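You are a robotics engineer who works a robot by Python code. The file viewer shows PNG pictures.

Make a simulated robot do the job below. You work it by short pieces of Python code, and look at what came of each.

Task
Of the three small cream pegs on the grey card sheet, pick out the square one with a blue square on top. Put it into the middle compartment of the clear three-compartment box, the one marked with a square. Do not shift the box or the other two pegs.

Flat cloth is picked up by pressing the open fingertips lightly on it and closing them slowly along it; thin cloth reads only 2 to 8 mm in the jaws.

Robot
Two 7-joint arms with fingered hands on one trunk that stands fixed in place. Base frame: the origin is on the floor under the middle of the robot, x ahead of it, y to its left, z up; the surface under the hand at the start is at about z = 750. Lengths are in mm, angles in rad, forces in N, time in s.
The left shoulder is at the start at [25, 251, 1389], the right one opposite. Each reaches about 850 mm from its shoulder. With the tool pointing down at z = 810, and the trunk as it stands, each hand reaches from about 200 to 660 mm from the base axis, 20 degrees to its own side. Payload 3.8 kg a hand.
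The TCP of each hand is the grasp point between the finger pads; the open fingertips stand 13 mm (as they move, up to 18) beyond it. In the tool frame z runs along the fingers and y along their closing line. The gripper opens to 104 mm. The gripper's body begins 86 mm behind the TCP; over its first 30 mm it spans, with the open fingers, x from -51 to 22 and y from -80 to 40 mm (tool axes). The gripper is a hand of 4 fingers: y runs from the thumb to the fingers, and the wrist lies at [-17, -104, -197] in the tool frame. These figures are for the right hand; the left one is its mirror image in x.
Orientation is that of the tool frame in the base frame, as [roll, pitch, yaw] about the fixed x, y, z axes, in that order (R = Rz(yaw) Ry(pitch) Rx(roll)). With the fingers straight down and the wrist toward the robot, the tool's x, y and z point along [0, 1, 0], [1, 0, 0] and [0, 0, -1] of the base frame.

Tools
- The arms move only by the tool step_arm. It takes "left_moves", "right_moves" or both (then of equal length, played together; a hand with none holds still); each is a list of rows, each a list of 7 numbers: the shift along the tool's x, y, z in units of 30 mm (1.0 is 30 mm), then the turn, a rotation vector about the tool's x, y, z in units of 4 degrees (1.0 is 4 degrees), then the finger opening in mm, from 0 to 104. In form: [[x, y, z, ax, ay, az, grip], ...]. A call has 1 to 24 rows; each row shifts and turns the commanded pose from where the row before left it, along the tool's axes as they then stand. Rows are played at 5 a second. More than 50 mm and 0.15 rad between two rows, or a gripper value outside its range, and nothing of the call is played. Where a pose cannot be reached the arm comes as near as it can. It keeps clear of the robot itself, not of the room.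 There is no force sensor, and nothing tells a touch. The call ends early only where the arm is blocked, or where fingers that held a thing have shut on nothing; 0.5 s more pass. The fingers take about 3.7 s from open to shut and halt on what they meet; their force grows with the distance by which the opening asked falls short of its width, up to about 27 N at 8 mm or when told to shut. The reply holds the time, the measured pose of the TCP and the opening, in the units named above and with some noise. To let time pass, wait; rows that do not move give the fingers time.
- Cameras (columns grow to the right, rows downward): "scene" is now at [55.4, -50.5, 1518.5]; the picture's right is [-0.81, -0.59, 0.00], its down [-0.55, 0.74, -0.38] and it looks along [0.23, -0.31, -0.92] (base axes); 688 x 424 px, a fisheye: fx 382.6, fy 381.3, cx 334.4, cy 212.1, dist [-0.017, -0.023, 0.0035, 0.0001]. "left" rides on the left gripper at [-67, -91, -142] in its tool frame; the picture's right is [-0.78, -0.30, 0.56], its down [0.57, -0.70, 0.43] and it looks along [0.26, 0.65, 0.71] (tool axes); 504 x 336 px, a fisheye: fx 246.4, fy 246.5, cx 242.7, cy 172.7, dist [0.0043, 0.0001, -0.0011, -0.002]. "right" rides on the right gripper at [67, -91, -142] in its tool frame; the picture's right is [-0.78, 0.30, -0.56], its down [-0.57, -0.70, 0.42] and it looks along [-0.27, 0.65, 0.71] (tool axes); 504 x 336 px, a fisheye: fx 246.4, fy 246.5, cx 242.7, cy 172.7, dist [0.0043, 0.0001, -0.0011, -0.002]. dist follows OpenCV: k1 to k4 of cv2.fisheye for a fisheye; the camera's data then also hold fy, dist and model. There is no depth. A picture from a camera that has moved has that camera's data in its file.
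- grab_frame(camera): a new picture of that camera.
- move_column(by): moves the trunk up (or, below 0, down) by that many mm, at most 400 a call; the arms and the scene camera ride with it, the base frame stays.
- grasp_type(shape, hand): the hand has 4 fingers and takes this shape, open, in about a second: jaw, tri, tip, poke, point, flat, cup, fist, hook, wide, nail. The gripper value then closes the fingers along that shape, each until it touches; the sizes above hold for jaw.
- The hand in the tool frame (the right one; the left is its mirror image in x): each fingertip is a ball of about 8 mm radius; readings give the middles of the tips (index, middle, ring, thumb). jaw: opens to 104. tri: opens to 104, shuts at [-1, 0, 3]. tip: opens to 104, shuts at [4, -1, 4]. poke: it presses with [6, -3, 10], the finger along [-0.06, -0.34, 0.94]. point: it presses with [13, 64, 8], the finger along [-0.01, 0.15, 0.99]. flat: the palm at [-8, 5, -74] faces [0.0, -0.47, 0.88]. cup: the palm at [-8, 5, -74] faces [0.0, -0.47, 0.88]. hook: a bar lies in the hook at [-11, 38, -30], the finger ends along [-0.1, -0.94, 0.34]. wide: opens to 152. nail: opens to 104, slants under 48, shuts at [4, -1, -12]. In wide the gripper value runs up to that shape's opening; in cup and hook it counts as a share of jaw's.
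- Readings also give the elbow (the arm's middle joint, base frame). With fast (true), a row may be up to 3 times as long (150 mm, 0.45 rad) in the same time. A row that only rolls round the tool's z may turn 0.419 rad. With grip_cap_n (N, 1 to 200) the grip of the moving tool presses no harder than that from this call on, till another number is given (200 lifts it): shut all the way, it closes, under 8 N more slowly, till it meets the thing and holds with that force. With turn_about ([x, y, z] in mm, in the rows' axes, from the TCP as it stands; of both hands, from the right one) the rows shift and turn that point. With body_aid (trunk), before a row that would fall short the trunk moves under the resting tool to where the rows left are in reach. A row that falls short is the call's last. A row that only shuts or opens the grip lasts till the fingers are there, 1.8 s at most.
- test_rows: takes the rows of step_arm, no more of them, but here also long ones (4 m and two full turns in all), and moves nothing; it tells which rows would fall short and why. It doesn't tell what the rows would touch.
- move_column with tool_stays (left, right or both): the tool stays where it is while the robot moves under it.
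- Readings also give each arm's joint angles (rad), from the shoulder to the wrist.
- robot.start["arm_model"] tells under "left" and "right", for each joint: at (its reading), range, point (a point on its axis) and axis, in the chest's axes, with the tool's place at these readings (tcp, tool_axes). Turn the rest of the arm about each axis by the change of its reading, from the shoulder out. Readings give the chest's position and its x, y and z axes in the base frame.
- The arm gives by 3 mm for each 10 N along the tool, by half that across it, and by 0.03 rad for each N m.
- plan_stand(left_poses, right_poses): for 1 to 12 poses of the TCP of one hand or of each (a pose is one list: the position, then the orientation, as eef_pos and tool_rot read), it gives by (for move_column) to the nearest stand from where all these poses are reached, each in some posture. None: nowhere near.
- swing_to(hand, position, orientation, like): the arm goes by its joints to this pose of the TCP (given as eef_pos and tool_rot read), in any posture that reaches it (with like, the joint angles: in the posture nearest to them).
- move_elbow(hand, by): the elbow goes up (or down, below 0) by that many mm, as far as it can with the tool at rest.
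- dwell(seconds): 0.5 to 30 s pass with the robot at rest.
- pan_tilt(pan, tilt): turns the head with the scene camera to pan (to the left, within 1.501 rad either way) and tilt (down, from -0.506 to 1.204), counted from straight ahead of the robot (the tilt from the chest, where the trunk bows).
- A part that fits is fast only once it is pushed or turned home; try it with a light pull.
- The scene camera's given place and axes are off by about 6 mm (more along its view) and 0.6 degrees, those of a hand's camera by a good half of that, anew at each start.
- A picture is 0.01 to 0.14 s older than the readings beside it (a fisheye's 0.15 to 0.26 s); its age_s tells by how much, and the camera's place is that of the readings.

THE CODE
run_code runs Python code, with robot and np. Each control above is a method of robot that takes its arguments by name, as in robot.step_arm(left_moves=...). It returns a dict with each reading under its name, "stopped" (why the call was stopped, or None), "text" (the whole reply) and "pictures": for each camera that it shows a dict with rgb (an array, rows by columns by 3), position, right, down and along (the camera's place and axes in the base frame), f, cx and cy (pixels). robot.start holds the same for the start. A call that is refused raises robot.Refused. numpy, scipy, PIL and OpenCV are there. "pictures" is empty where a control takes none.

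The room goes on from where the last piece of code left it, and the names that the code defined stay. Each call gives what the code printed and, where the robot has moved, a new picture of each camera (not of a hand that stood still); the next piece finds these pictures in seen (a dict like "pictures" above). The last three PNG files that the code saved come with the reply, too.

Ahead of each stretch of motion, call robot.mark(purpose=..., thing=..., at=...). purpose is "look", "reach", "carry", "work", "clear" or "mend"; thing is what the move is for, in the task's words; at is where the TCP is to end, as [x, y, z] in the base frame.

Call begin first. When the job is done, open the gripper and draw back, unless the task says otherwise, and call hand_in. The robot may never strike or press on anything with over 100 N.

Request:
begin()

```text
The code runs in /workdir/runs/start0.
t: 0.0
left_eef_pos: [457.9, -14.9, 1114.3]
left_tool_rot: [-3.138, -0.002, 1.57]
left_opening: 103.5
left_shape: jaw
left_fingertips: [[-12.5, 59.5, 2.5], [11.3, 60.2, 3.5], [34.7, 60.5, 0.0], [-0.4, -59.9, 0.8]]
left_joint angles: [0.82, 0.096, -1.012, 1.871, 0.195, -1.869, 1.063]
left_elbow: [267.3, 258.1, 1178.4]
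right_eef_pos: [325.4, -345.9, 1075.0]
right_tool_rot: [-3.14, 0.0, 1.572]
right_opening: 103.7
right_shape: jaw
right_fingertips: [[12.5, 58.7, 4.1], [-11.1, 59.5, 3.7], [-35.3, 58.3, -0.9], [0.4, -60.5, 1.5]]
right_joint angles: [-0.553, 1.196, 0.201, 2.505, 0.586, -1.154, 0.878]
right_elbow: [-8.8, -549.5, 1278.4]
trunk travel left (down, up): [-539.0, 217.0]
chest position: [9.3, -2.2, 1388.4]
chest axes: [[0.9999, 0.0, -0.0161], [0.0, 1.0, 0.0013], [0.0161, -0.0013, 0.9999]]
head pan, tilt: [-0.939, 1.175]
at 0 s; pictures: scene, right, left
```

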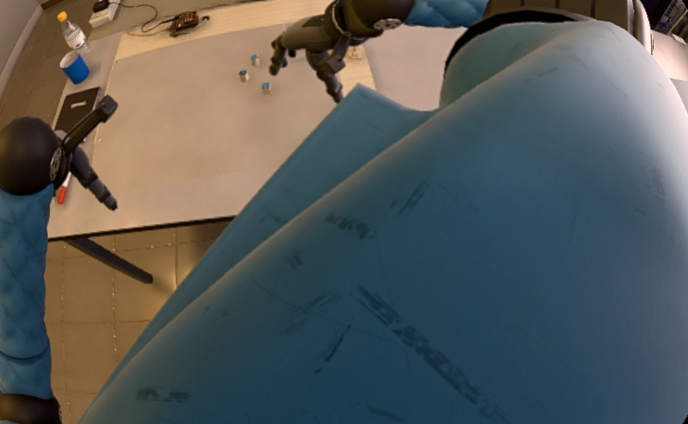

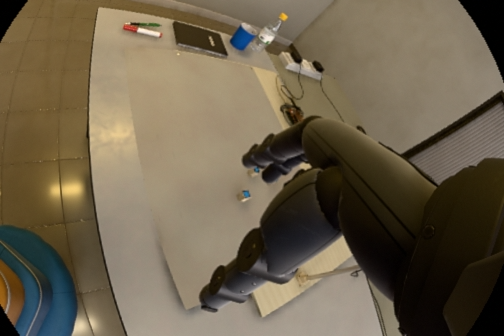

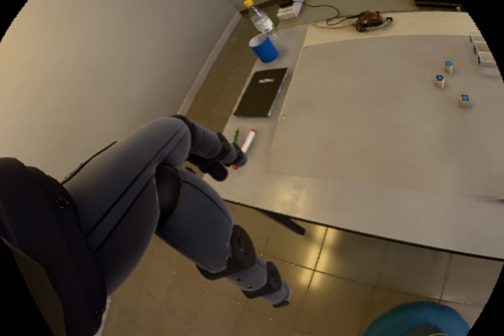

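```python
import cv2, pickle
from PIL import Image
S=robot.start
print(S.keys())
P=S['pictures']
for k,p in P.items():
    print(k,{a:(b if a!='rgb' else b.shape) for a,b in p.items()})
print(S['arm_model'])
def save(p,name,box=None,s=3):
    im=p['rgb']
    if box: im=im[box[1]:box[3],box[0]:box[2]]
    im=cv2.resize(np.ascontiguousarray(im),None,fx=s,fy=s,interpolation=cv2.INTER_CUBIC)
    Image.fromarray(im).save(name)
save(P['scene'],'a.png',(200,0,420,140),6)
save(P['left'],'b.png',(384,0,504,130),8)
save(P['right'],'c.png',(180,130,380,330),5)
```

```text
dict_keys(['stopped', 'text', 't', 'left_eef_pos', 'left_tool_rot', 'left_opening', 'left_shape', 'left_fingertips', 'left_joint angles', 'left_elbow', 'right_eef_pos', 'right_tool_rot', 'right_opening', 'right_shape', 'right_fingertips', 'right_joint angles', 'right_elbow', 'trunk travel left (down, up)', 'chest position', 'chest axes', 'head pan, tilt', 'pictures', 'arm_model'])
scene {'position': array([  55.4,  -50.5, 1518.5]), 'right': array([-8.070e-01, -5.906e-01,  8.000e-04]), 'down': array([-0.5456,  0.7449, -0.384 ]), 'along': array([ 0.2262, -0.3103, -0.9234]), 'f': 382.6, 'cx': 334.4, 'cy': 212.1, 'fy': 381.3, 'dist': array([-0.017 , -0.023 ,  0.0035,  0.0001]), 'model': 'fisheye', 'age_s': 0.196, 'rgb': (424, 688, 3)}
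right {'position': array([ 233.6, -280. , 1215.5]), 'right': array([ 0.2978, -0.775 ,  0.5573]), 'down': array([-0.7018, -0.5735, -0.4226]), 'along': array([ 0.6472, -0.2653, -0.7147]), 'f': 246.4, 'cx': 242.7, 'cy': 172.7, 'fy': 246.5, 'dist': array([ 0.0043,  0.0001, -0.0011, -0.002 ]), 'model': 'fisheye', 'age_s': 0.174, 'rgb': (336, 504, 3)}
left {'position': array([ 368.3,  -80.9, 1256.8]), 'right': array([-0.2971, -0.7746, -0.5584]), 'down': array([-0.7017,  0.5737, -0.4224]), 'along': array([ 0.6476,  0.2663, -0.7139]), 'f': 246.4, 'cx': 242.7, 'cy': 172.7, 'fy': 246.5, 'dist': array([ 0.0043,  0.0001, -0.0011, -0.002 ]), 'model': 'fisheye', 'age_s': 0.167, 'rgb': (336, 504, 3)}
{'left': {'at': [0.82118, 0.09687, -1.01177, 1.87169, 0.19618, -1.86995, 1.06238], 'range': [[-1.15192, 2.96706], [-0.40143, 2.56563], [-2.56563, 2.56563], [0.03491, 2.51327], [-2.86234, 2.86234], [-2.00713, 2.00713], [-3.00197, 3.00197]], 'point': [[17.3, 183.5, 0.6], [17.3, 252.5, 0.5], [87.8, 261.8, -65.0], [265.0, 258.4, -207.9], [307.0, 174.3, -174.5], [344.5, 5.6, -69.3], [378.4, 5.5, -112.7]], 'axis': [[0.0, -1.0, 0.0013], [0.6799, 0.001, 0.7333], [-0.7298, -0.0957, 0.6769], [-0.5388, -0.5288, -0.6558], [-0.1855, 0.8338, -0.5199], [-0.6886, -0.4878, -0.5366], [-0.6152, 0.0012, 0.7884]], 'slides': [False, False, False, False, False, False, False], 'tcp': [452.3, -11.5, -264.1], 'tool_axes': [[-0.0001, 1.0, -0.0017], [0.9999, 0.0001, 0.0168], [0.0168, -0.0017, -0.9999]]}, 'right': {'at': [-0.55327, 1.19555, 0.20124, 2.50385, 0.58643, -1.15401, 0.8779], 'range': [[-1.15192, 2.96706], [-0.40143, 2.56563], [-2.56563, 2.56563], [0.03491, 2.51327], [-2.86234, 2.86234], [-2.00713, 2.00713], [-3.00197, 3.00197]], 'point': [[17.2, -179.8, 1.0], [17.2, -248.8, 1.1], [-1.3, -338.8, -28.9], [-17.1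, -551.1, -109.6], [69.2, -502.2, -119.8], [212.8, -359.7, -112.0], [246.6, -359.8, -155.4]], 'axis': [[0.0, -1.0, 0.0013], [-0.8519, 0.0007, 0.5238], [-0.192, -0.9308, -0.311], [0.3072, -0.358, 0.8817], [0.7092, 0.7039, 0.0387], [0.607, -0.6377, 0.4743], [0.6149, -0.0012, -0.7886]], 'slides': [False, False, False, False, False, False, False], 'tcp': [320.4, -343.2, -306.8], 'tool_axes': [[-0.0003, 1.0, -0.0018], [0.9999, 0.0004, 0.0165], [0.0165, -0.0018, -0.9999]]}}
at 0 s; pictures: a.png, b.png, c.png
```

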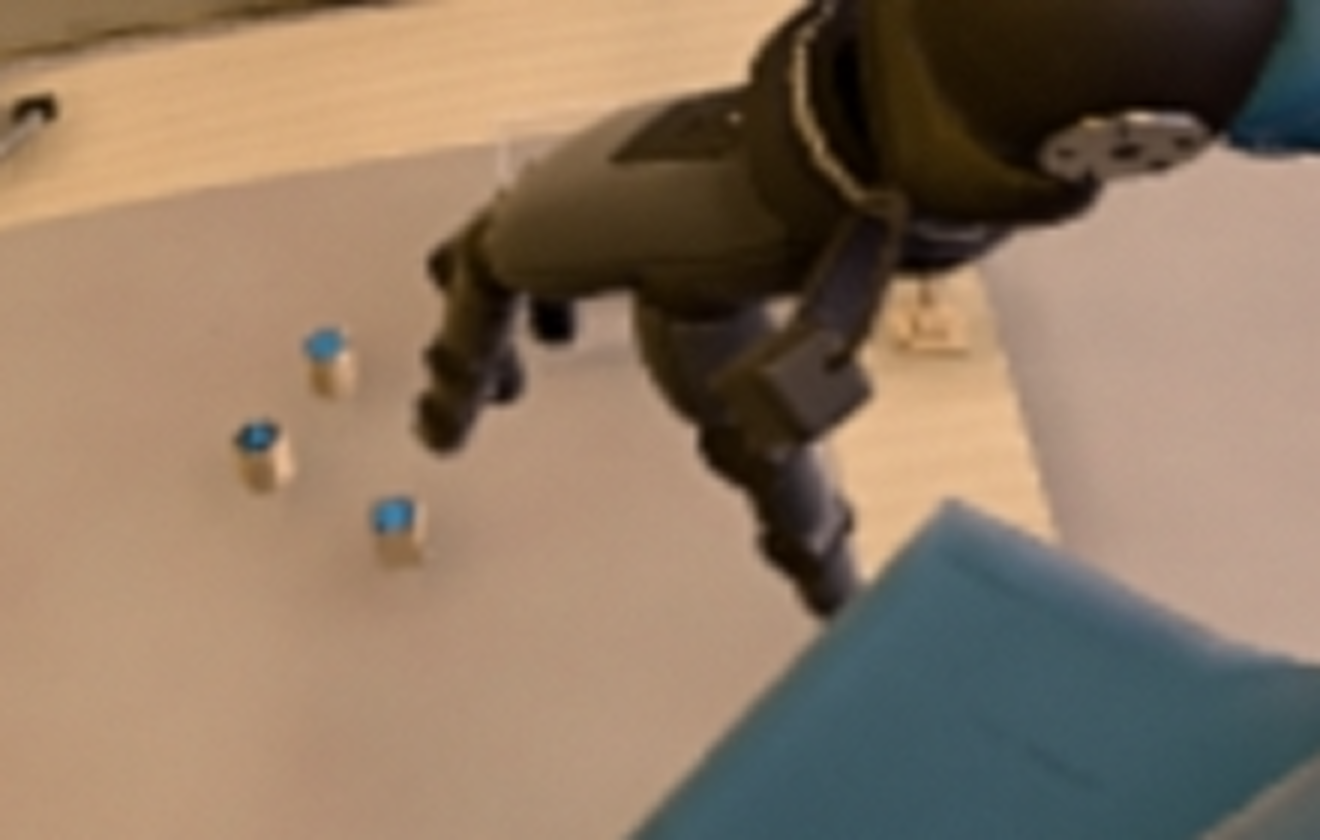

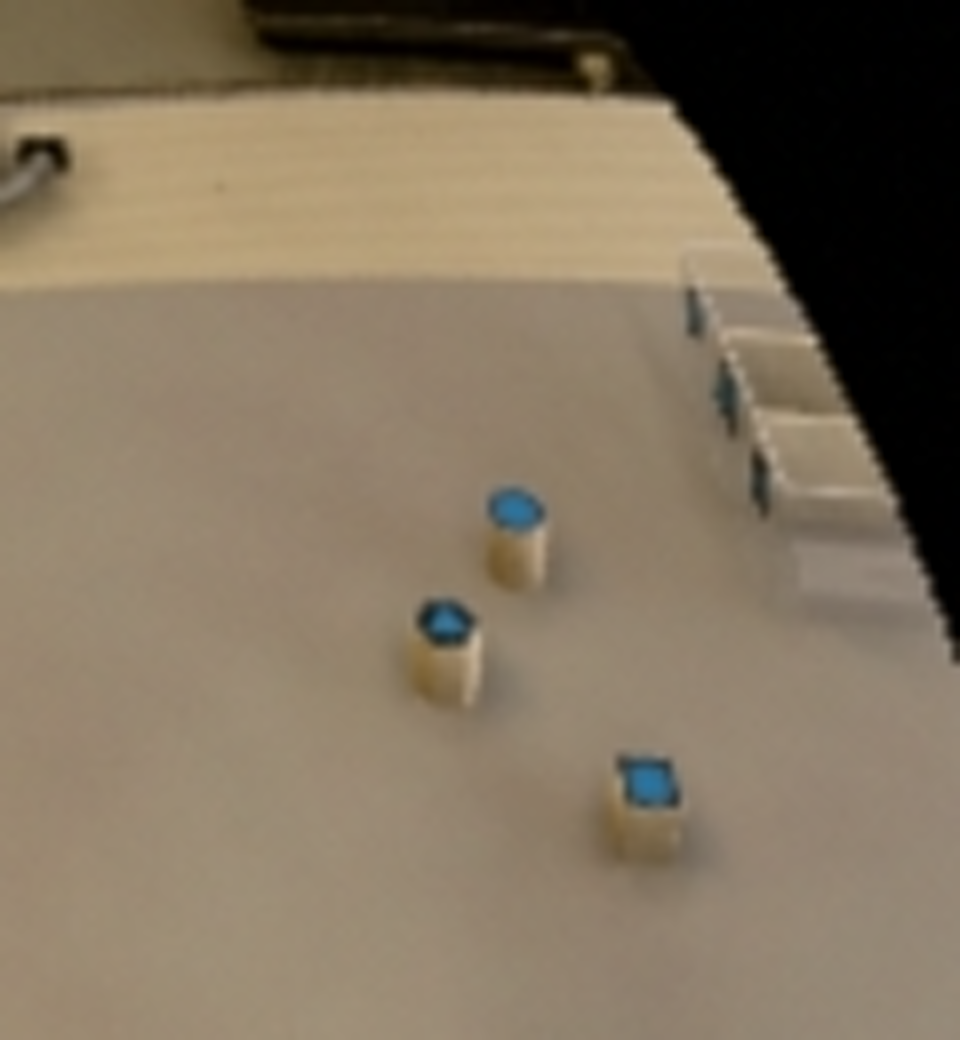

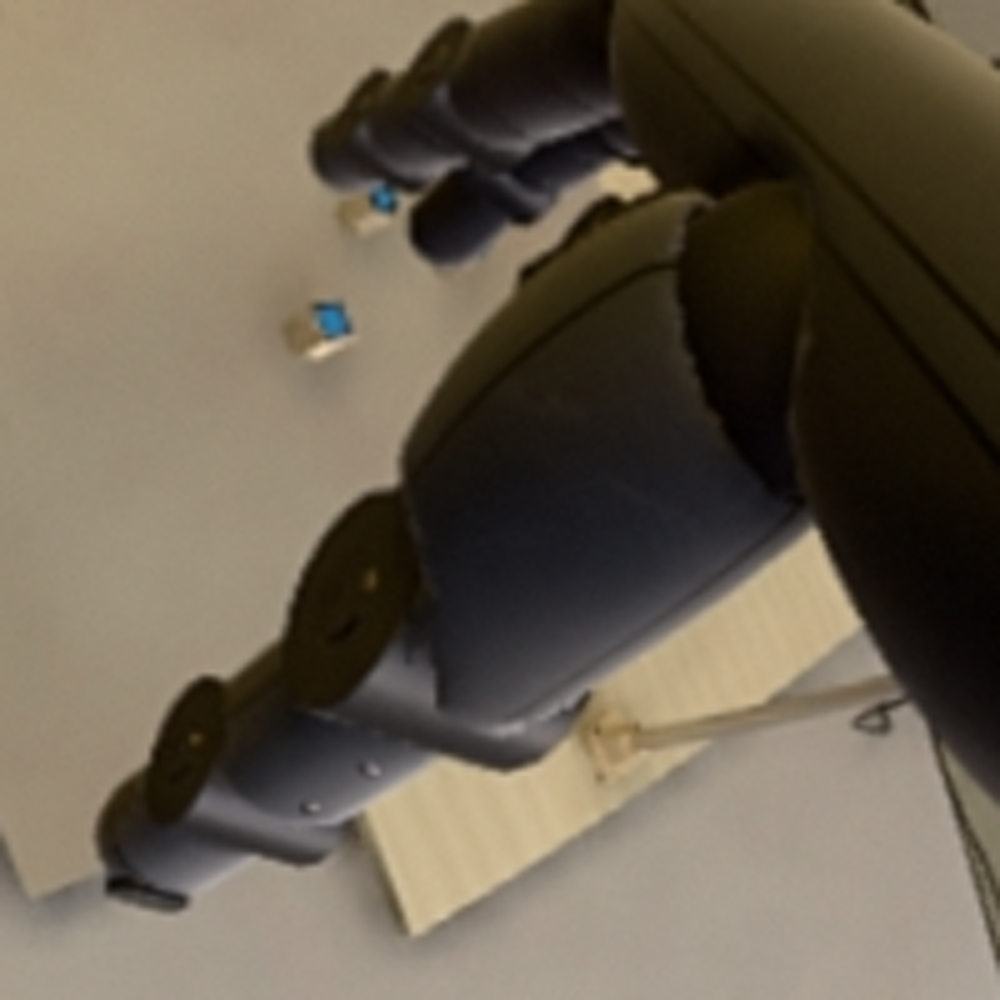

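```python
from scipy.spatial.transform import Rotation as Rot
np.set_printoptions(precision=2,suppress=True,linewidth=160)
def Kof(p): return np.array([[p['f'],0,p['cx']],[0,p['fy'],p['cy']],[0,0,1.]])
def Rc(p): return np.array([p['right'],p['down'],p['along']]).T
def ray(p,uv):
    u,v=uv
    x=(u-p['cx'])/p['f'];y=(v-p['cy'])/p['fy']
    td=np.hypot(x,y);k=p['dist'];t=td
    for i in range(30):
        t=td/(1+k[0]*t**2+k[1]*t**4+k[2]*t**6+k[3]*t**8)
    d=np.array([np.sin(t)*x/td,np.sin(t)*y/td,np.cos(t)])
    d=Rc(p)@d
    return np.array(p['position'],float),d/np.linalg.norm(d)
def proj(p,X):
    X=np.atleast_2d(X)
    c=(X-p['position'])@Rc(p)
    r=np.hypot(c[:,0],c[:,1]);t=np.arctan2(r,c[:,2]);k=p['dist']
    td=t*(1+k[0]*t**2+k[1]*t**4+k[2]*t**6+k[3]*t**8)
    return np.c_[p['cx']+p['f']*td*c[:,0]/r,p['cy']+p['fy']*td*c[:,1]/r]
def onz(p,uv,z):
    o,d=ray(p,uv);return o+d*(z-o[2])/d[2]
def tri(L):
    A=np.zeros((3,3));b=np.zeros(3);R=[]
    for p,uv in L:
        o,d=ray(p,uv);M=np.eye(3)-np.outer(d,d);A+=M;b+=M@o;R.append((M,o))
    X=np.linalg.solve(A,b)
    return X,[round(np.linalg.norm(M@(X-o)),1) for M,o in R]
def un(x,y,box,s): return ((x+.5)/s-.5+box[0],(y+.5)/s-.5+box[1])
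a=lambda x,y:(P['scene'],un(x,y,(200,0),6))
b=lambda x,y:(P['left'],un(x,y,(384,0),8))
c=lambda x,y:(P['right'],un(x,y,(180,130),5))
print('sq',tri([a(394,516),b(648,782),c(332,320)]),tri([b(648,782),c(332,320)]))
print('hex',tri([a(258,437),b(446,622),c(383,199)]))
print('round',tri([a(325,345),b(516,509)]))
print('post',tri([a(925,320),c(615,740)]))
for z in (750,760,770,780,790,800):
    print(z,'sq base',onz(*b(645,860),z),'box top corners',onz(*b(685,258),z),onz(*b(785,492),z),'bot',onz(*b(800,590),z))
save(P['scene'],'a.png',None,2)
save(P['right'],'c.png',None,3)
save(P['left'],'b.png',None,3)
```

```text
sq (array([ 590.81, -477.51,  769.91]), [np.float64(7.2), np.float64(4.2), np.float64(3.0)]) (array([ 589.85, -475.27,  767.16]), [np.float64(0.6), np.float64(0.6)])
hex (array([ 680.16, -481.33,  767.58]), [np.float64(7.2), np.float64(4.3), np.float64(3.0)])
round (array([ 703.26, -551.99,  759.38]), [np.float64(5.3), np.float64(5.3)])
post (array([ 476.33, -720.55,  764.72]), [np.float64(5.8), np.float64(5.8)])
750 sq base [ 579.13 -462.75  750.  ] box top corners [ 739.88 -739.93  750.  ] [ 637.91 -645.24  750.  ] bot [ 607.87 -605.53  750.  ]
760 sq base [ 574.97 -455.21  760.  ] box top corners [ 732.55 -726.93  760.  ] [ 632.59 -634.1   760.  ] bot [ 603.14 -595.18  760.  ]
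770 sq base [ 570.81 -447.68  770.  ] box top corners [ 725.21 -713.93  770.  ] [ 627.27 -622.97  770.  ] bot [ 598.41 -584.82  770.  ]
780 sq base [ 566.65 -440.14  780.  ] box top corners [ 717.88 -700.92  780.  ] [ 621.95 -611.83  780.  ] bot [ 593.69 -574.47  780.  ]
790 sq base [ 562.49 -432.61  790.  ] box top corners [ 710.55 -687.92  790.  ] [ 616.63 -600.69  790.  ] bot [ 588.96 -564.12  790.  ]
800 sq base [ 558.33 -425.07  800.  ] box top corners [ 703.22 -674.92  800.  ] [ 611.31 -589.56  800.  ] bot [ 584.23 -553.77  800.  ]
at 0 s; pictures: a.png, c.png, b.png
```

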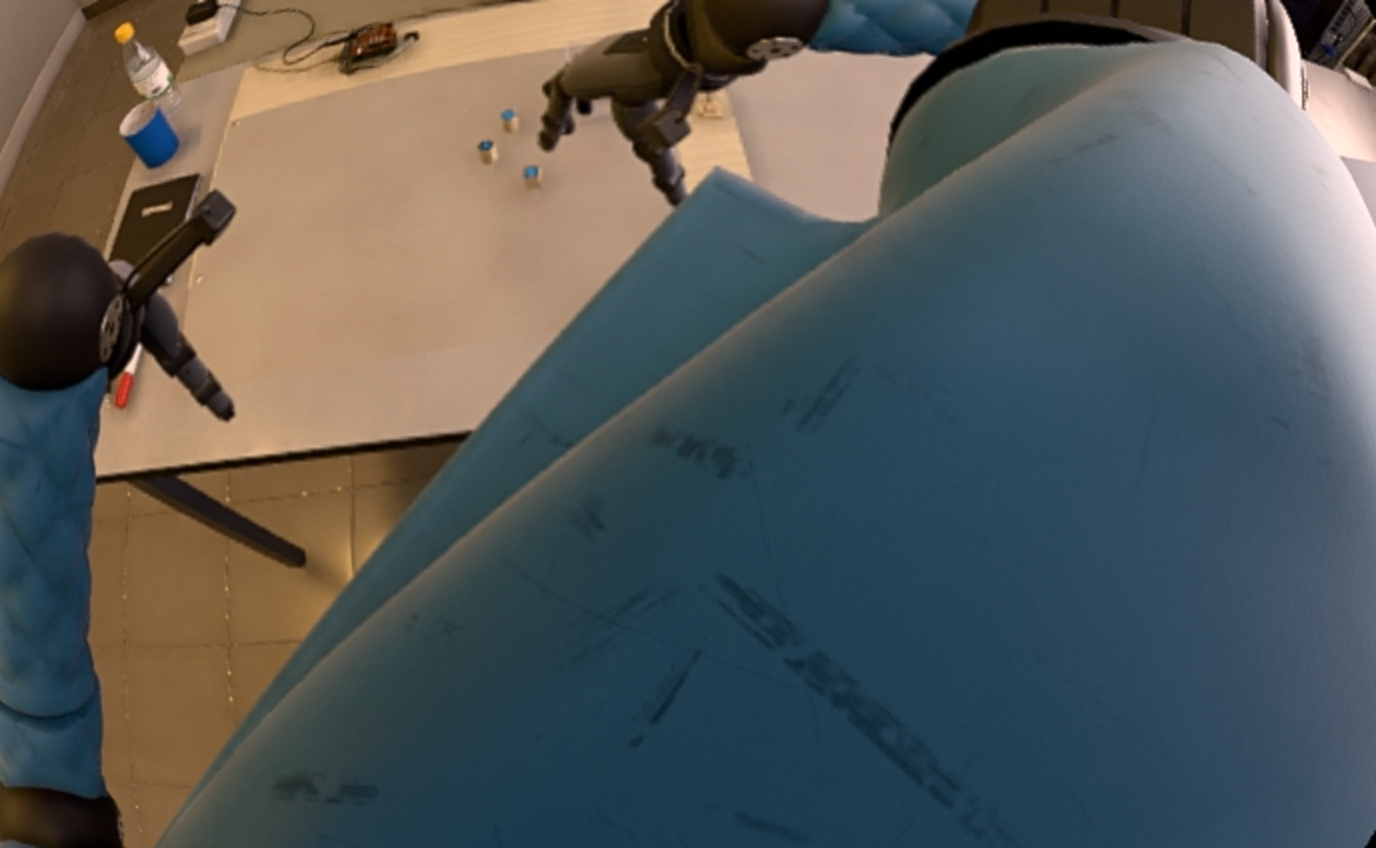

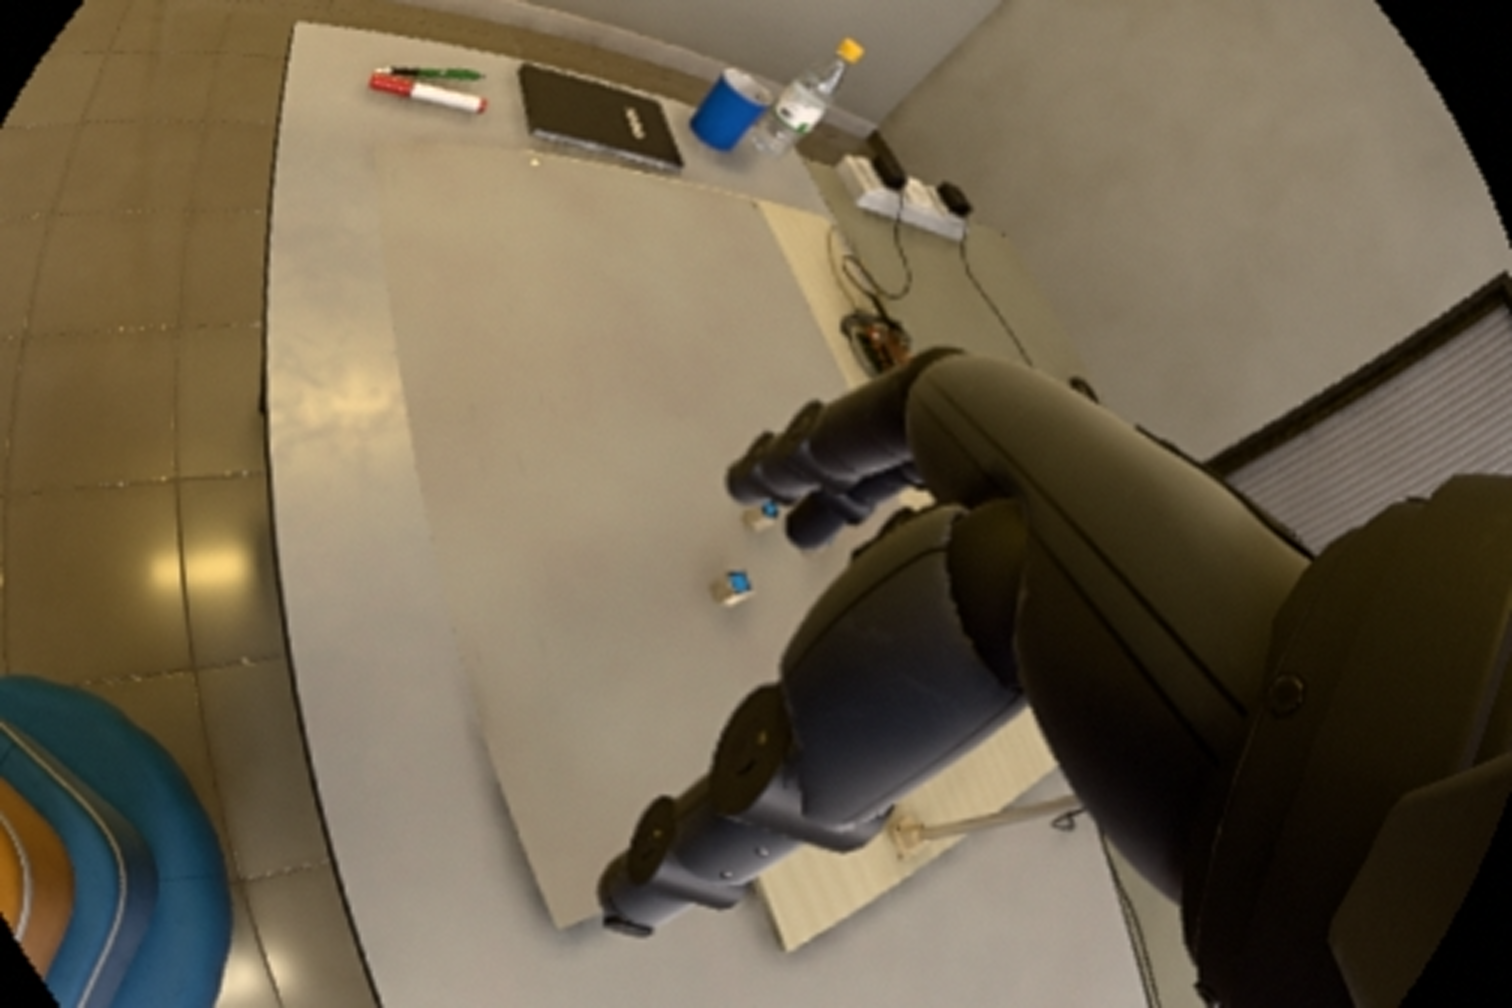

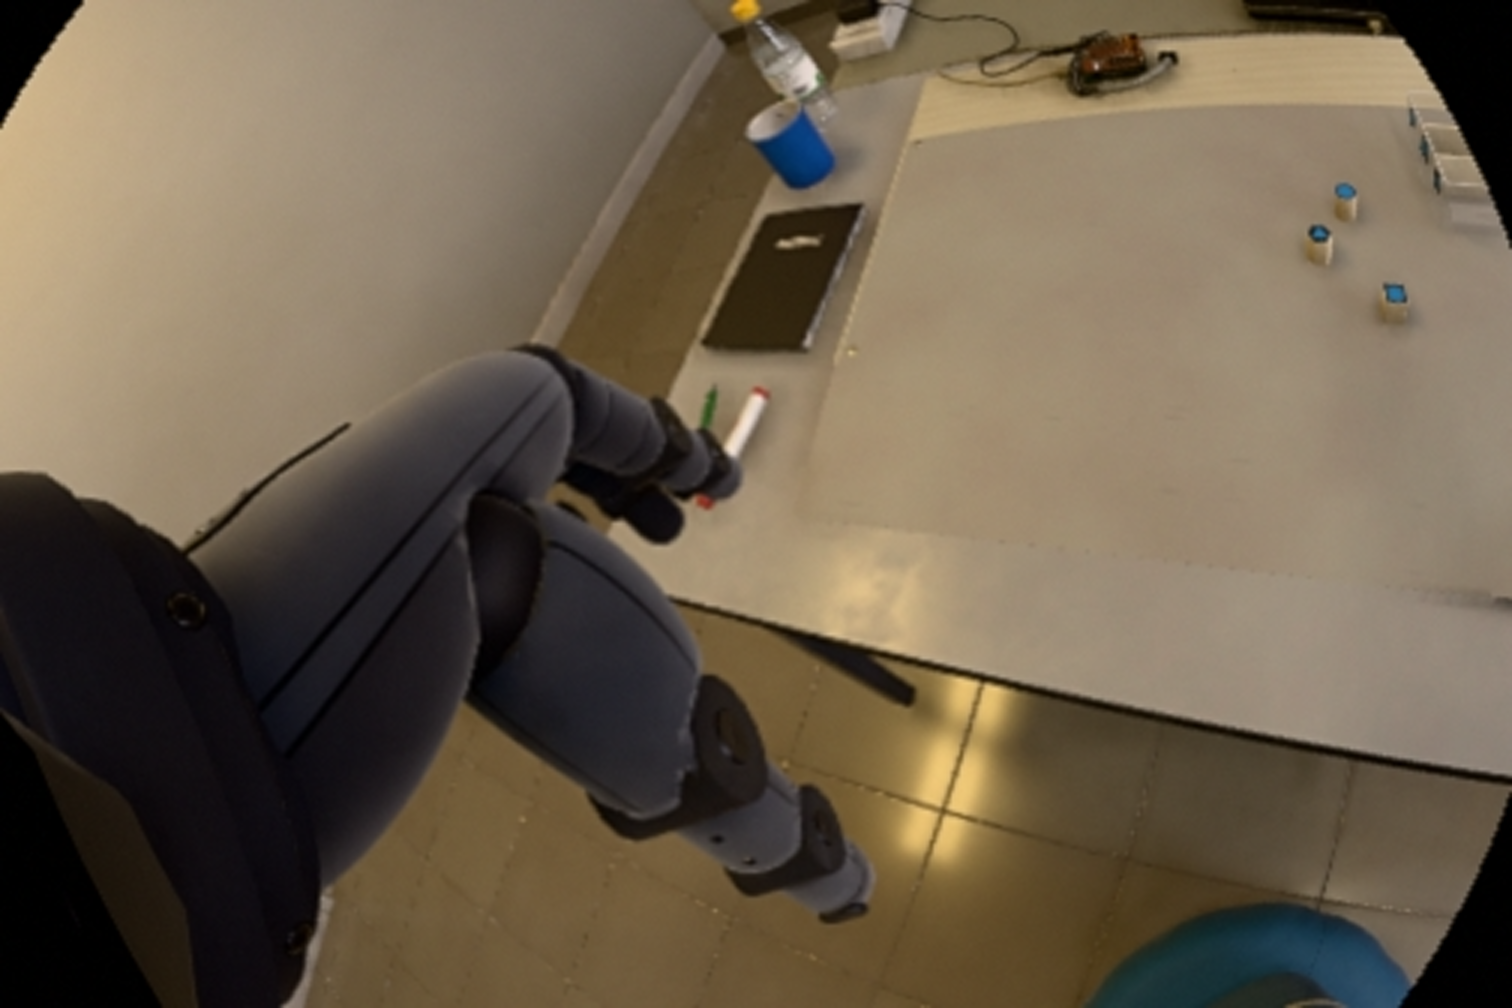

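```python
robot.mark(purpose="look",thing="pegs and three-compartment box",at=list(S['right_eef_pos']))
r=robot.pan_tilt(pan=-0.78,tilt=0.68)
print(r['text'])
P1=r['pictures']
print(P1.keys())
if 'scene' not in P1: P1=robot.grab_frame(camera='scene')['pictures']
save(P1['scene'],'a.png',None,2)
print({a:b for a,b in P1['scene'].items() if a!='rgb'})
```

```text
t: 1.3
left_eef_pos: [457.9, -14.4, 1114.0]
left_tool_rot: [-3.138, -0.002, 1.57]
left_opening: 103.5
left_shape: jaw
left_fingertips: [[-12.5, 59.5, 2.5], [11.3, 60.2, 3.5], [34.7, 60.5, 0.0], [-0.4, -59.9, 0.8]]
left_joint angles: [0.82, 0.098, -1.011, 1.871, 0.197, -1.871, 1.061]
left_elbow: [267.3, 258.1, 1178.4]
right_eef_pos: [325.2, -346.0, 1075.0]
right_tool_rot: [-3.14, 0.0, 1.572]
right_opening: 103.7
right_shape: jaw
right_fingertips: [[12.5, 58.7, 4.1], [-11.1, 59.5, 3.7], [-35.3, 58.3, -0.9], [0.4, -60.5, 1.5]]
right_joint angles: [-0.555, 1.196, 0.204, 2.503, 0.588, -1.154, 0.876]
right_elbow: [-8.8, -549.5, 1278.4]
trunk travel left (down, up): [-539.0, 217.0]
chest position: [9.3, -2.2, 1388.4]
chest axes: [[0.9999, 0.0, -0.0161], [0.0, 1.0, 0.0014], [0.0161, -0.0014, 0.9999]]
head pan, tilt: [-0.782, 0.682]
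dict_keys([])
{'position': array([  83.9,  -65.6, 1556.1]), 'right': array([-0.7 , -0.71,  0.  ]), 'down': array([-0.45,  0.45, -0.77]), 'along': array([ 0.55, -0.55, -0.63]), 'f': 382.6, 'cx': 334.4, 'cy': 212.1, 'fy': 381.3, 'dist': array([-0.02, -0.02,  0.  ,  0.  ]), 'model': 'fisheye', 'age_s': 0.194}
at 1 s; pictures: scene, a.png
```

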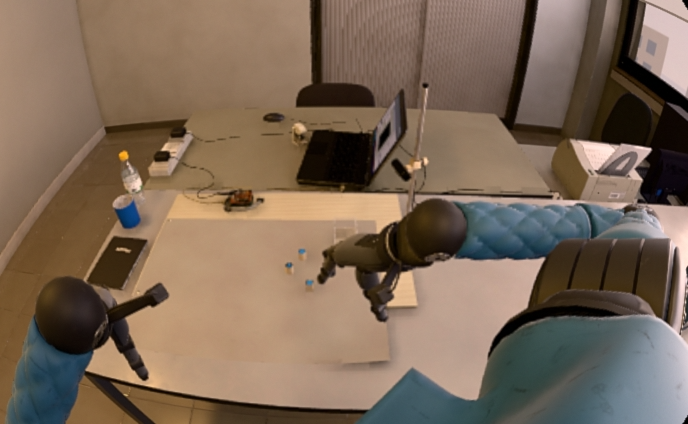

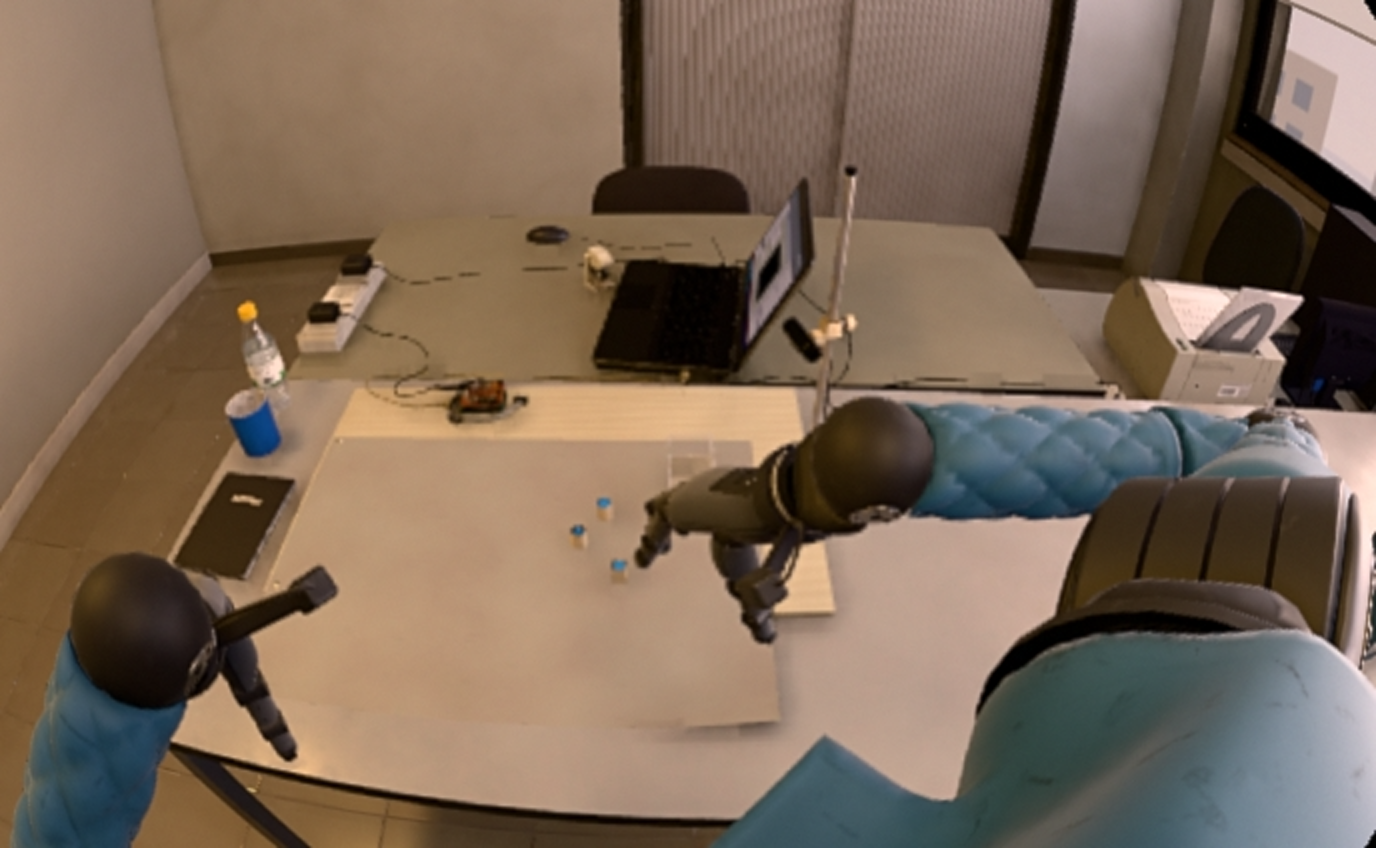

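```python
def grab(cam,n=6):
    ps=[robot.grab_frame(camera=cam)['pictures'][cam] for i in range(n)]
    p=dict(ps[-1]);p['rgb']=np.mean([q['rgb'].astype(float) for q in ps],0).round().astype(np.uint8)
    for k in ('position','right','down','along'): p[k]=np.mean([q[k] for q in ps],0)
    return p
s1=grab('scene');l1=grab('left');r1=grab('right')
save(s1,'a.png',(270,70,450,310),5)
save(l1,'b.png',(420,20,504,120),10)
save(r1,'c.png',(225,160,275,215),16)
def onvert(p,uv,xy):
    o,d=ray(p,uv);t=np.dot(np.array(xy)-o[:2],d[:2])/np.dot(d[:2],d[:2]);return o+t*d
for nm,uv in dict(top=(425,85),clamp=(417,163),cam1=(394,161),cam2=(407,178)).items():
    print(nm,onvert(s1,uv,(476,-720)))
def Rtool(yaw,tilt=0):
    # yaw: heading of tool y (from base x); tilt: fingers lean forward (away from robot)
    R0=np.array([[0,1,0],[1,0,0],[0,0,-1.]]).T
    return Rot.from_euler('z',yaw).as_matrix()@Rot.from_euler('y',-tilt).as_matrix()@R0
def eul(R): return list(Rot.from_matrix(R).as_euler('xyz'))
for yaw in (-0.4,-0.78,-1.1):
  for tilt in (0,0.2,0.4):
    e=eul(Rtool(yaw,tilt))
    try:
        q=robot.plan_stand(right_poses=[[590,-475,762]+e]); q2=robot.plan_stand(right_poses=[[590,-475,762]+e,[660,-685,785]+e,[660,-685,830]+e])
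        print(yaw,tilt,q['text'],'|',q2['text'])
    except robot.Refused as ex: print(ex)
```

```text
top [ 477.15 -719.31 1290.58]
clamp [ 473.87 -721.27 1098.62]
cam1 [ 517.95 -690.88 1096.88]
cam2 [ 489.58 -711.47 1053.4 ]
-0.4 0 by: -300.0 | by: -500.0
-0.4 0.2 by: -300.0 | by: -500.0
-0.4 0.4 by: -200.0 | by: -500.0
-0.78 0 by: -300.0 | by: -500.0
-0.78 0.2 by: -300.0 | by: -500.0
-0.78 0.4 by: -200.0 | by: -500.0
-1.1 0 by: -300.0 | by: -500.0
-1.1 0.2 by: -300.0 | by: -500.0
-1.1 0.4 by: -300.0 | by: -500.0
at 1 s; pictures: scene, a.png, b.png, c.png
```

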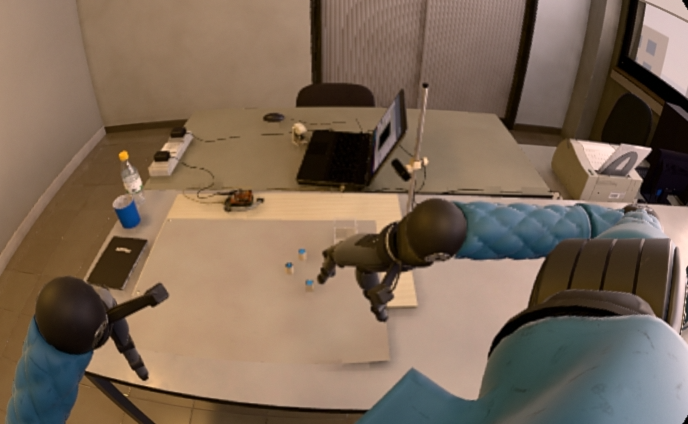

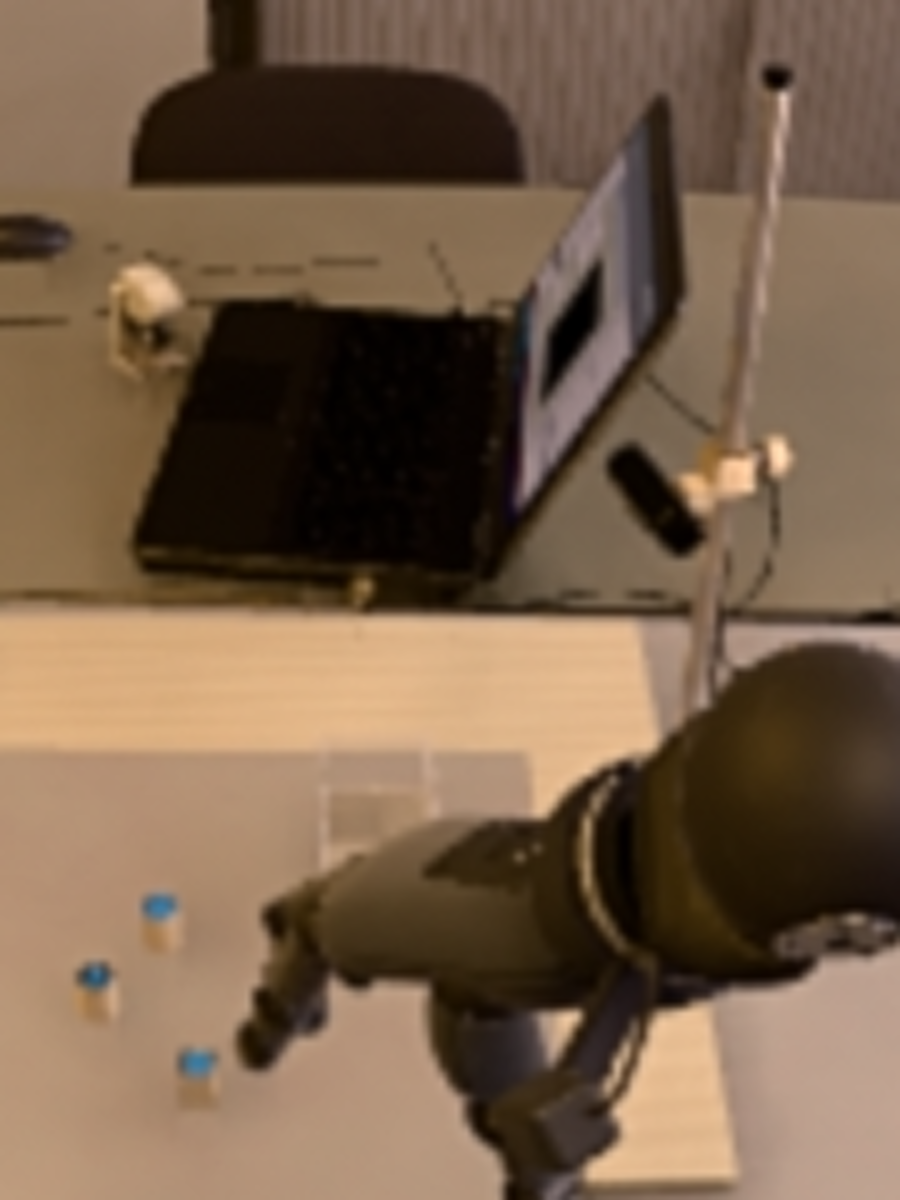

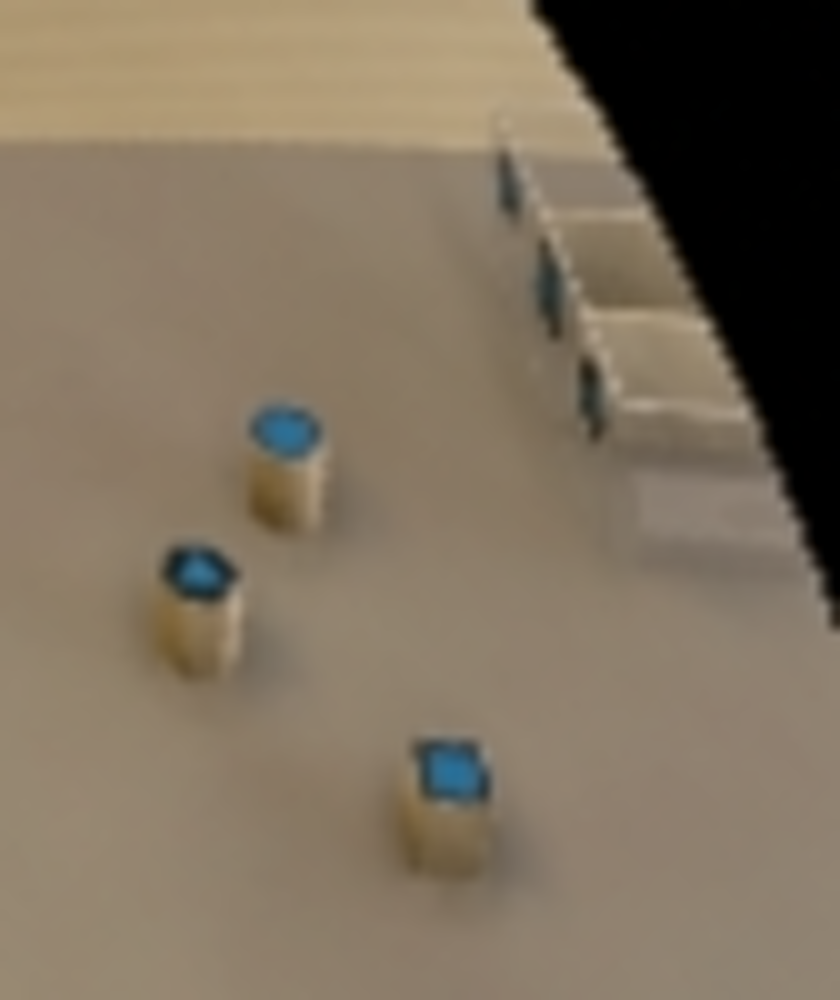

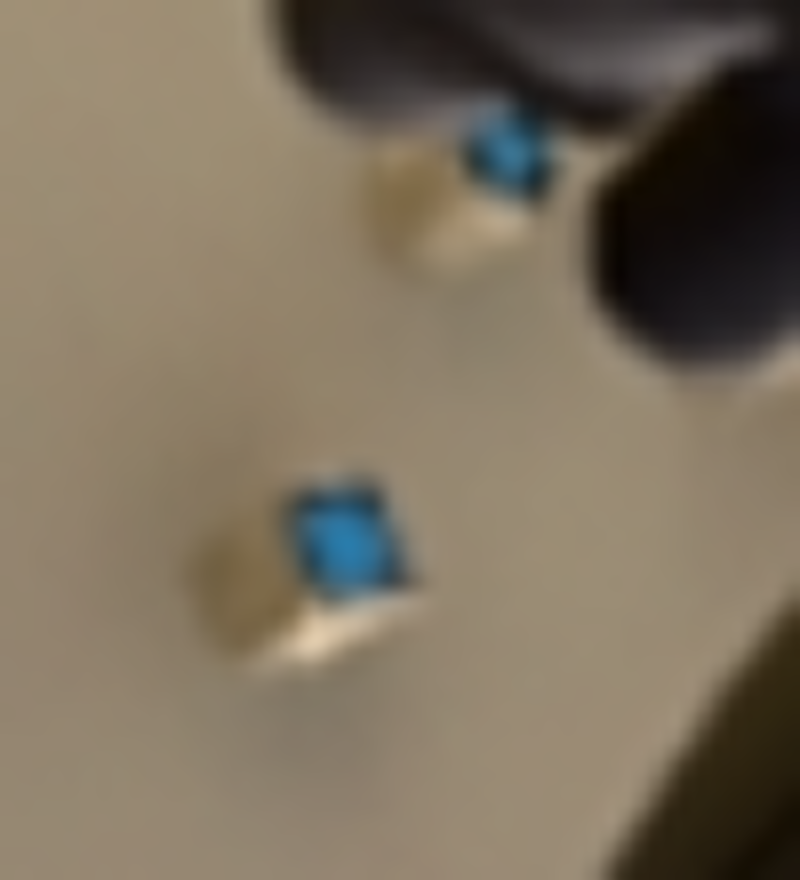

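```python
A=lambda x,y:(s1,un(x,y,(270,70),5))
B=lambda x,y:(l1,un(x,y,(420,20),10))
C=lambda x,y:(r1,un(x,y,(225,160),16))
print('sq',tri([B(452,770),C(345,543)]),tri([B(452,770),C(345,543),A(197,1061)]))
print('hex',tri([B(199,572),C(509,156)]),tri([B(199,572),C(509,156),A(96,975)]))
print('round',tri([B(286,431),A(160,905)]))
for z in (767,775):
  print('sq corners L',[onz(*B(*u),z)[:2] for u in [(412,740),(480,741),(492,800),(422,798)]])
  print('sq corners R',[onz(*C(*u),z)[:2] for u in [(280,495),(372,478),(415,588),(318,605)]])
for z in (735,740,745,750):
  print(z,'base',onz(*B(412,873),z),onz(*B(480,878),z),onz(*C(185,560),z),onz(*C(225,668),z),onz(*C(320,668),z))
print('table edge scene',[onz(s1,np.array(u)/2,735)[:2] for u in [(172,742),(420,795),(730,820)]])
print('table edge right',[onz(r1,np.array(u)/3,735)[:2] for u in [(297,22),(266,400),(380,1000)]])
print('table edge left',[onz(l1,np.array(u)/3,735)[:2] for u in [(680,597),(1000,678),(1500,775)]])
print('corner',tri([(s1,(86,371)),(r1,(99,7))]))
print('box divider far left',tri([B(545,215),A(324,790)]),'far left corner',tri([B(498,120),A(322,745)]))
for z in (770,780,790):
   print(z,[onz(*A(*u),z)[:2] for u in [(322,745),(426,745),(324,790),(432,790),(326,850)]],[onz(*B(*u),z)[:2] for u in [(498,120),(545,215),(587,313),(620,402)]])
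e=eul(Rtool(-0.78,0))
for yy in (-0.0,-0.6,-1.2):
  out=[]
  for d in range(450,1000,25):
    q=robot.plan_stand(right_poses=[[25+d*np.cos(yy),-251+d*np.sin(yy),790]+eul(Rtool(yy,0))]); out.append((d,q['by']))
  print(yy,out)
```

```text
sq (array([ 589.62, -475.11,  767.66]), [np.float64(0.2), np.float64(0.2)]) (array([ 593.49, -478.26,  769.52]), [np.float64(5.2), np.float64(4.8), np.float64(10.0)])
hex (array([ 677.99, -477.99,  766.48]), [np.float64(0.6), np.float64(0.6)]) (array([ 684.04, -482.85,  765.21]), [np.float64(5.3), np.float64(4.0), np.float64(9.0)])
round (array([ 704.15, -550.23,  762.33]), [np.float64(7.4), np.float64(7.4)])
sq corners L [array([ 602.66, -474.85]), array([ 590.17, -488.94]), array([ 577.01, -476.18]), array([ 589.81, -462.09])]
sq corners R [array([ 590.64, -462.61]), array([ 604.  , -475.88]), array([ 591.11, -489.31]), array([ 577.55, -475.08])]
sq corners L [array([ 598.83, -468.41]), array([ 586.55, -482.27]), array([ 573.6 , -469.71]), array([ 586.19, -455.86])]
sq corners R [array([ 584.28, -459.35]), array([ 597.4 , -472.39]), array([ 584.74, -485.58]), array([ 571.41, -471.6 ])]
735 base [ 591.33 -465.48  735.  ] [ 577.83 -478.97  735.  ] [ 594.11 -464.63  735.  ] [ 581.11 -477.93  735.  ] [ 591.84 -493.29  735.  ]
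740 base [ 589.19 -461.79  740.  ] [ 575.82 -475.14  740.  ] [ 590.36 -462.72  740.  ] [ 577.5  -475.87  740.  ] [ 588.11 -491.07  740.  ]
745 base [ 587.05 -458.1   745.  ] [ 573.81 -471.32  745.  ] [ 586.61 -460.8   745.  ] [ 573.88 -473.81  745.  ] [ 584.38 -488.86  745.  ]
750 base [ 584.92 -454.41  750.  ] [ 571.8 -467.5  750. ] [ 582.86 -458.88  750.  ] [ 570.27 -471.76  750.  ] [ 580.66 -486.64  750.  ]
table edge scene [array([786.16, 163.24]), array([516.99, -91.44]), array([ 256.54, -332.83])]
table edge right [array([891.25, 274.26]), array([491.85, -92.75]), array([ 191.52, -374.28])]
table edge left [array([794.79, 193.05]), array([555.08, -31.86]), array([ 278.88, -292.97])]
corner (array([691.93, 122.41, 865.79]), [np.float64(15.0), np.float64(15.0)])
box divider far left (array([ 686.5 , -668.43,  788.25]), [np.float64(8.6), np.float64(8.6)]) far left corner (array([ 722.37, -702.1 ,  784.21]), [np.float64(7.1), np.float64(7.1)])
770 [array([ 743.35, -719.19]), array([ 696.7 , -766.16]), array([ 711.78, -689.62]), array([ 664.6 , -737.05]), array([ 672.47, -652.27])] [array([ 724.23, -712.94]), array([ 688.67, -681.57]), array([ 656.05, -651.24]), array([ 629.39, -625.25])]
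780 [array([ 734.97, -710.88]), array([ 688.91, -757.25]), array([ 703.79, -681.69]), array([ 657.22, -728.51]), array([ 664.98, -644.81])] [array([ 716.92, -699.94]), array([ 682.08, -669.22]), array([ 650.14, -639.5 ]), array([ 624.03, -614.05])]
790 [array([ 726.58, -702.56]), array([ 681.11, -748.34]), array([ 695.8 , -673.75]), array([ 649.83, -719.96]), array([ 657.49, -637.34])] [array([ 709.6 , -686.94]), array([ 675.5 , -656.86]), array([ 644.22, -627.77]), array([ 618.67, -602.85])]
-0.0 [(450, -100.0), (475, -100.0), (500, -100.0), (525, -200.0), (550, -200.0), (575, -200.0), (600, -300.0), (625, -300.0), (650, -300.0), (675, -400.0), (700, -400.0), (725, -500.0), (750, -500.0), (775, -500.0), (800, -500.0), (825, -500.0), (850, None), (875, None), (900, None), (925, None), (950, None), (975, None)]
-0.6 [(450, -100.0), (475, -100.0), (500, -100.0), (525, -200.0), (550, -200.0), (575, -200.0), (600, -300.0), (625, -300.0), (650, -400.0), (675, -400.0), (700, -500.0), (725, -500.0), (750, -500.0), (775, -500.0), (800, -500.0), (825, None), (850, None), (875, None), (900, None), (925, None), (950, None), (975, None)]
-1.2 [(450, -100.0), (475, -100.0), (500, -100.0), (525, -200.0), (550, -200.0), (575, -300.0), (600, -300.0), (625, -400.0), (650, -400.0), (675, -400.0), (700, -400.0), (725, None), (750, None), (775, None), (800, None), (825, None), (850, None), (875, None), (900, None), (925, None), (950, None), (975, None)]
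at 1 s; pictures: scene
```

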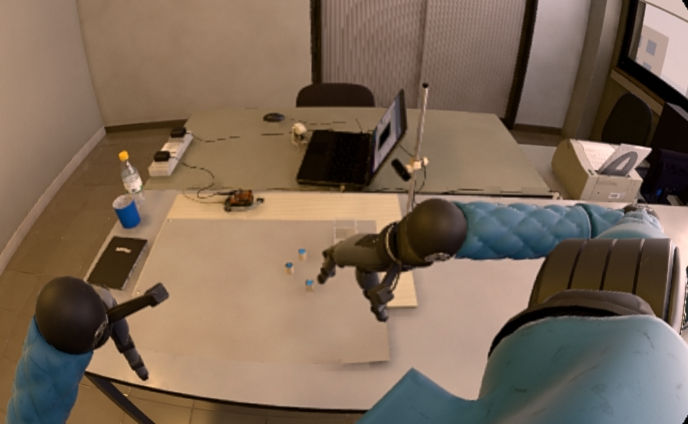

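```python
from scipy.spatial.transform import Slerp
def pose(r,h='right'): return np.array(r[h+'_eef_pos'],float),Rot.from_euler('xyz',r[h+'_tool_rot']).as_matrix()
def rows_from(p0,R0,poses,grips):
    rows=[];p,R=p0,R0
    for (q,Q),g in zip(poses,grips):
        d=R.T@(q-p)/30; w=Rot.from_matrix(R.T@Q).as_rotvec()/np.radians(4)
        rows.append([float(x) for x in (*d,*w,g)]);p,R=q,Q
    return rows
def ease(n):
    t=np.arange(1,n+1)/n; return 0.25*t+0.75*(3*t**2-2*t**3)
def line(p0,R0,p1,R1,n,g0,g1):
    sl=Slerp([0,1],Rot.from_matrix([R0,R1]));s=np.clip(ease(n),0,1)
    return rows_from(p0,R0,[(p0+(np.array(p1)-p0)*t,sl(t).as_matrix()) for t in s],[g0+(g1-g0)*(i+1)/n for i in range(n)])
pR,RR=pose(r);pL,RL=pose(r,'left')
rr=line(pR,RR,[570,-455,1065],Rtool(-np.pi/4),12,104,50)
rl=line(pL,RL,[458,200,1114],RL,12,104,104)
print(robot.test_rows(right_moves=rr,left_moves=rl)['text'])
for yaw in (-45,-75,-90,-105,-120,-135,0,15,30,45):
    o=[]
    for tilt in (0,0.15,0.3,0.5):
        # lean toward the far side (about the table's cross axis)
        R=Rot.from_rotvec(-tilt*np.array([.707,.707,0])).as_matrix()@Rtool(np.radians(yaw))
        o.append(robot.plan_stand(right_poses=[[644,-677,765]+eul(R),[644,-677,830]+eul(R)])['by'])
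    print(yaw,o)
```

```text
every row is in reach
left fingertips at the last pose, as now bent (base frame): [[516.0, 189.0, 1114.0], [517.0, 212.0, 1113.0], [517.0, 236.0, 1117.0], [397.0, 201.0, 1116.0]]
right fingertips at the last pose, as now bent (base frame): [[619.0, -488.0, 1063.0], [604.0, -504.0, 1062.0], [586.0, -521.0, 1066.0], [527.0, -412.0, 1065.0]]
-45 [-500.0, -500.0, -500.0, -400.0]
-75 [-500.0, -500.0, -500.0, -400.0]
-90 [-500.0, -500.0, -500.0, -500.0]
-105 [None, -500.0, -500.0, -500.0]
-120 [None, -500.0, -500.0, -500.0]
-135 [None, None, -500.0, -500.0]
0 [-500.0, -500.0, -500.0, -500.0]
15 [None, -500.0, -500.0, -500.0]
30 [None, None, -500.0, -500.0]
45 [None, None, None, -500.0]
at 1 s; pictures: scene
```

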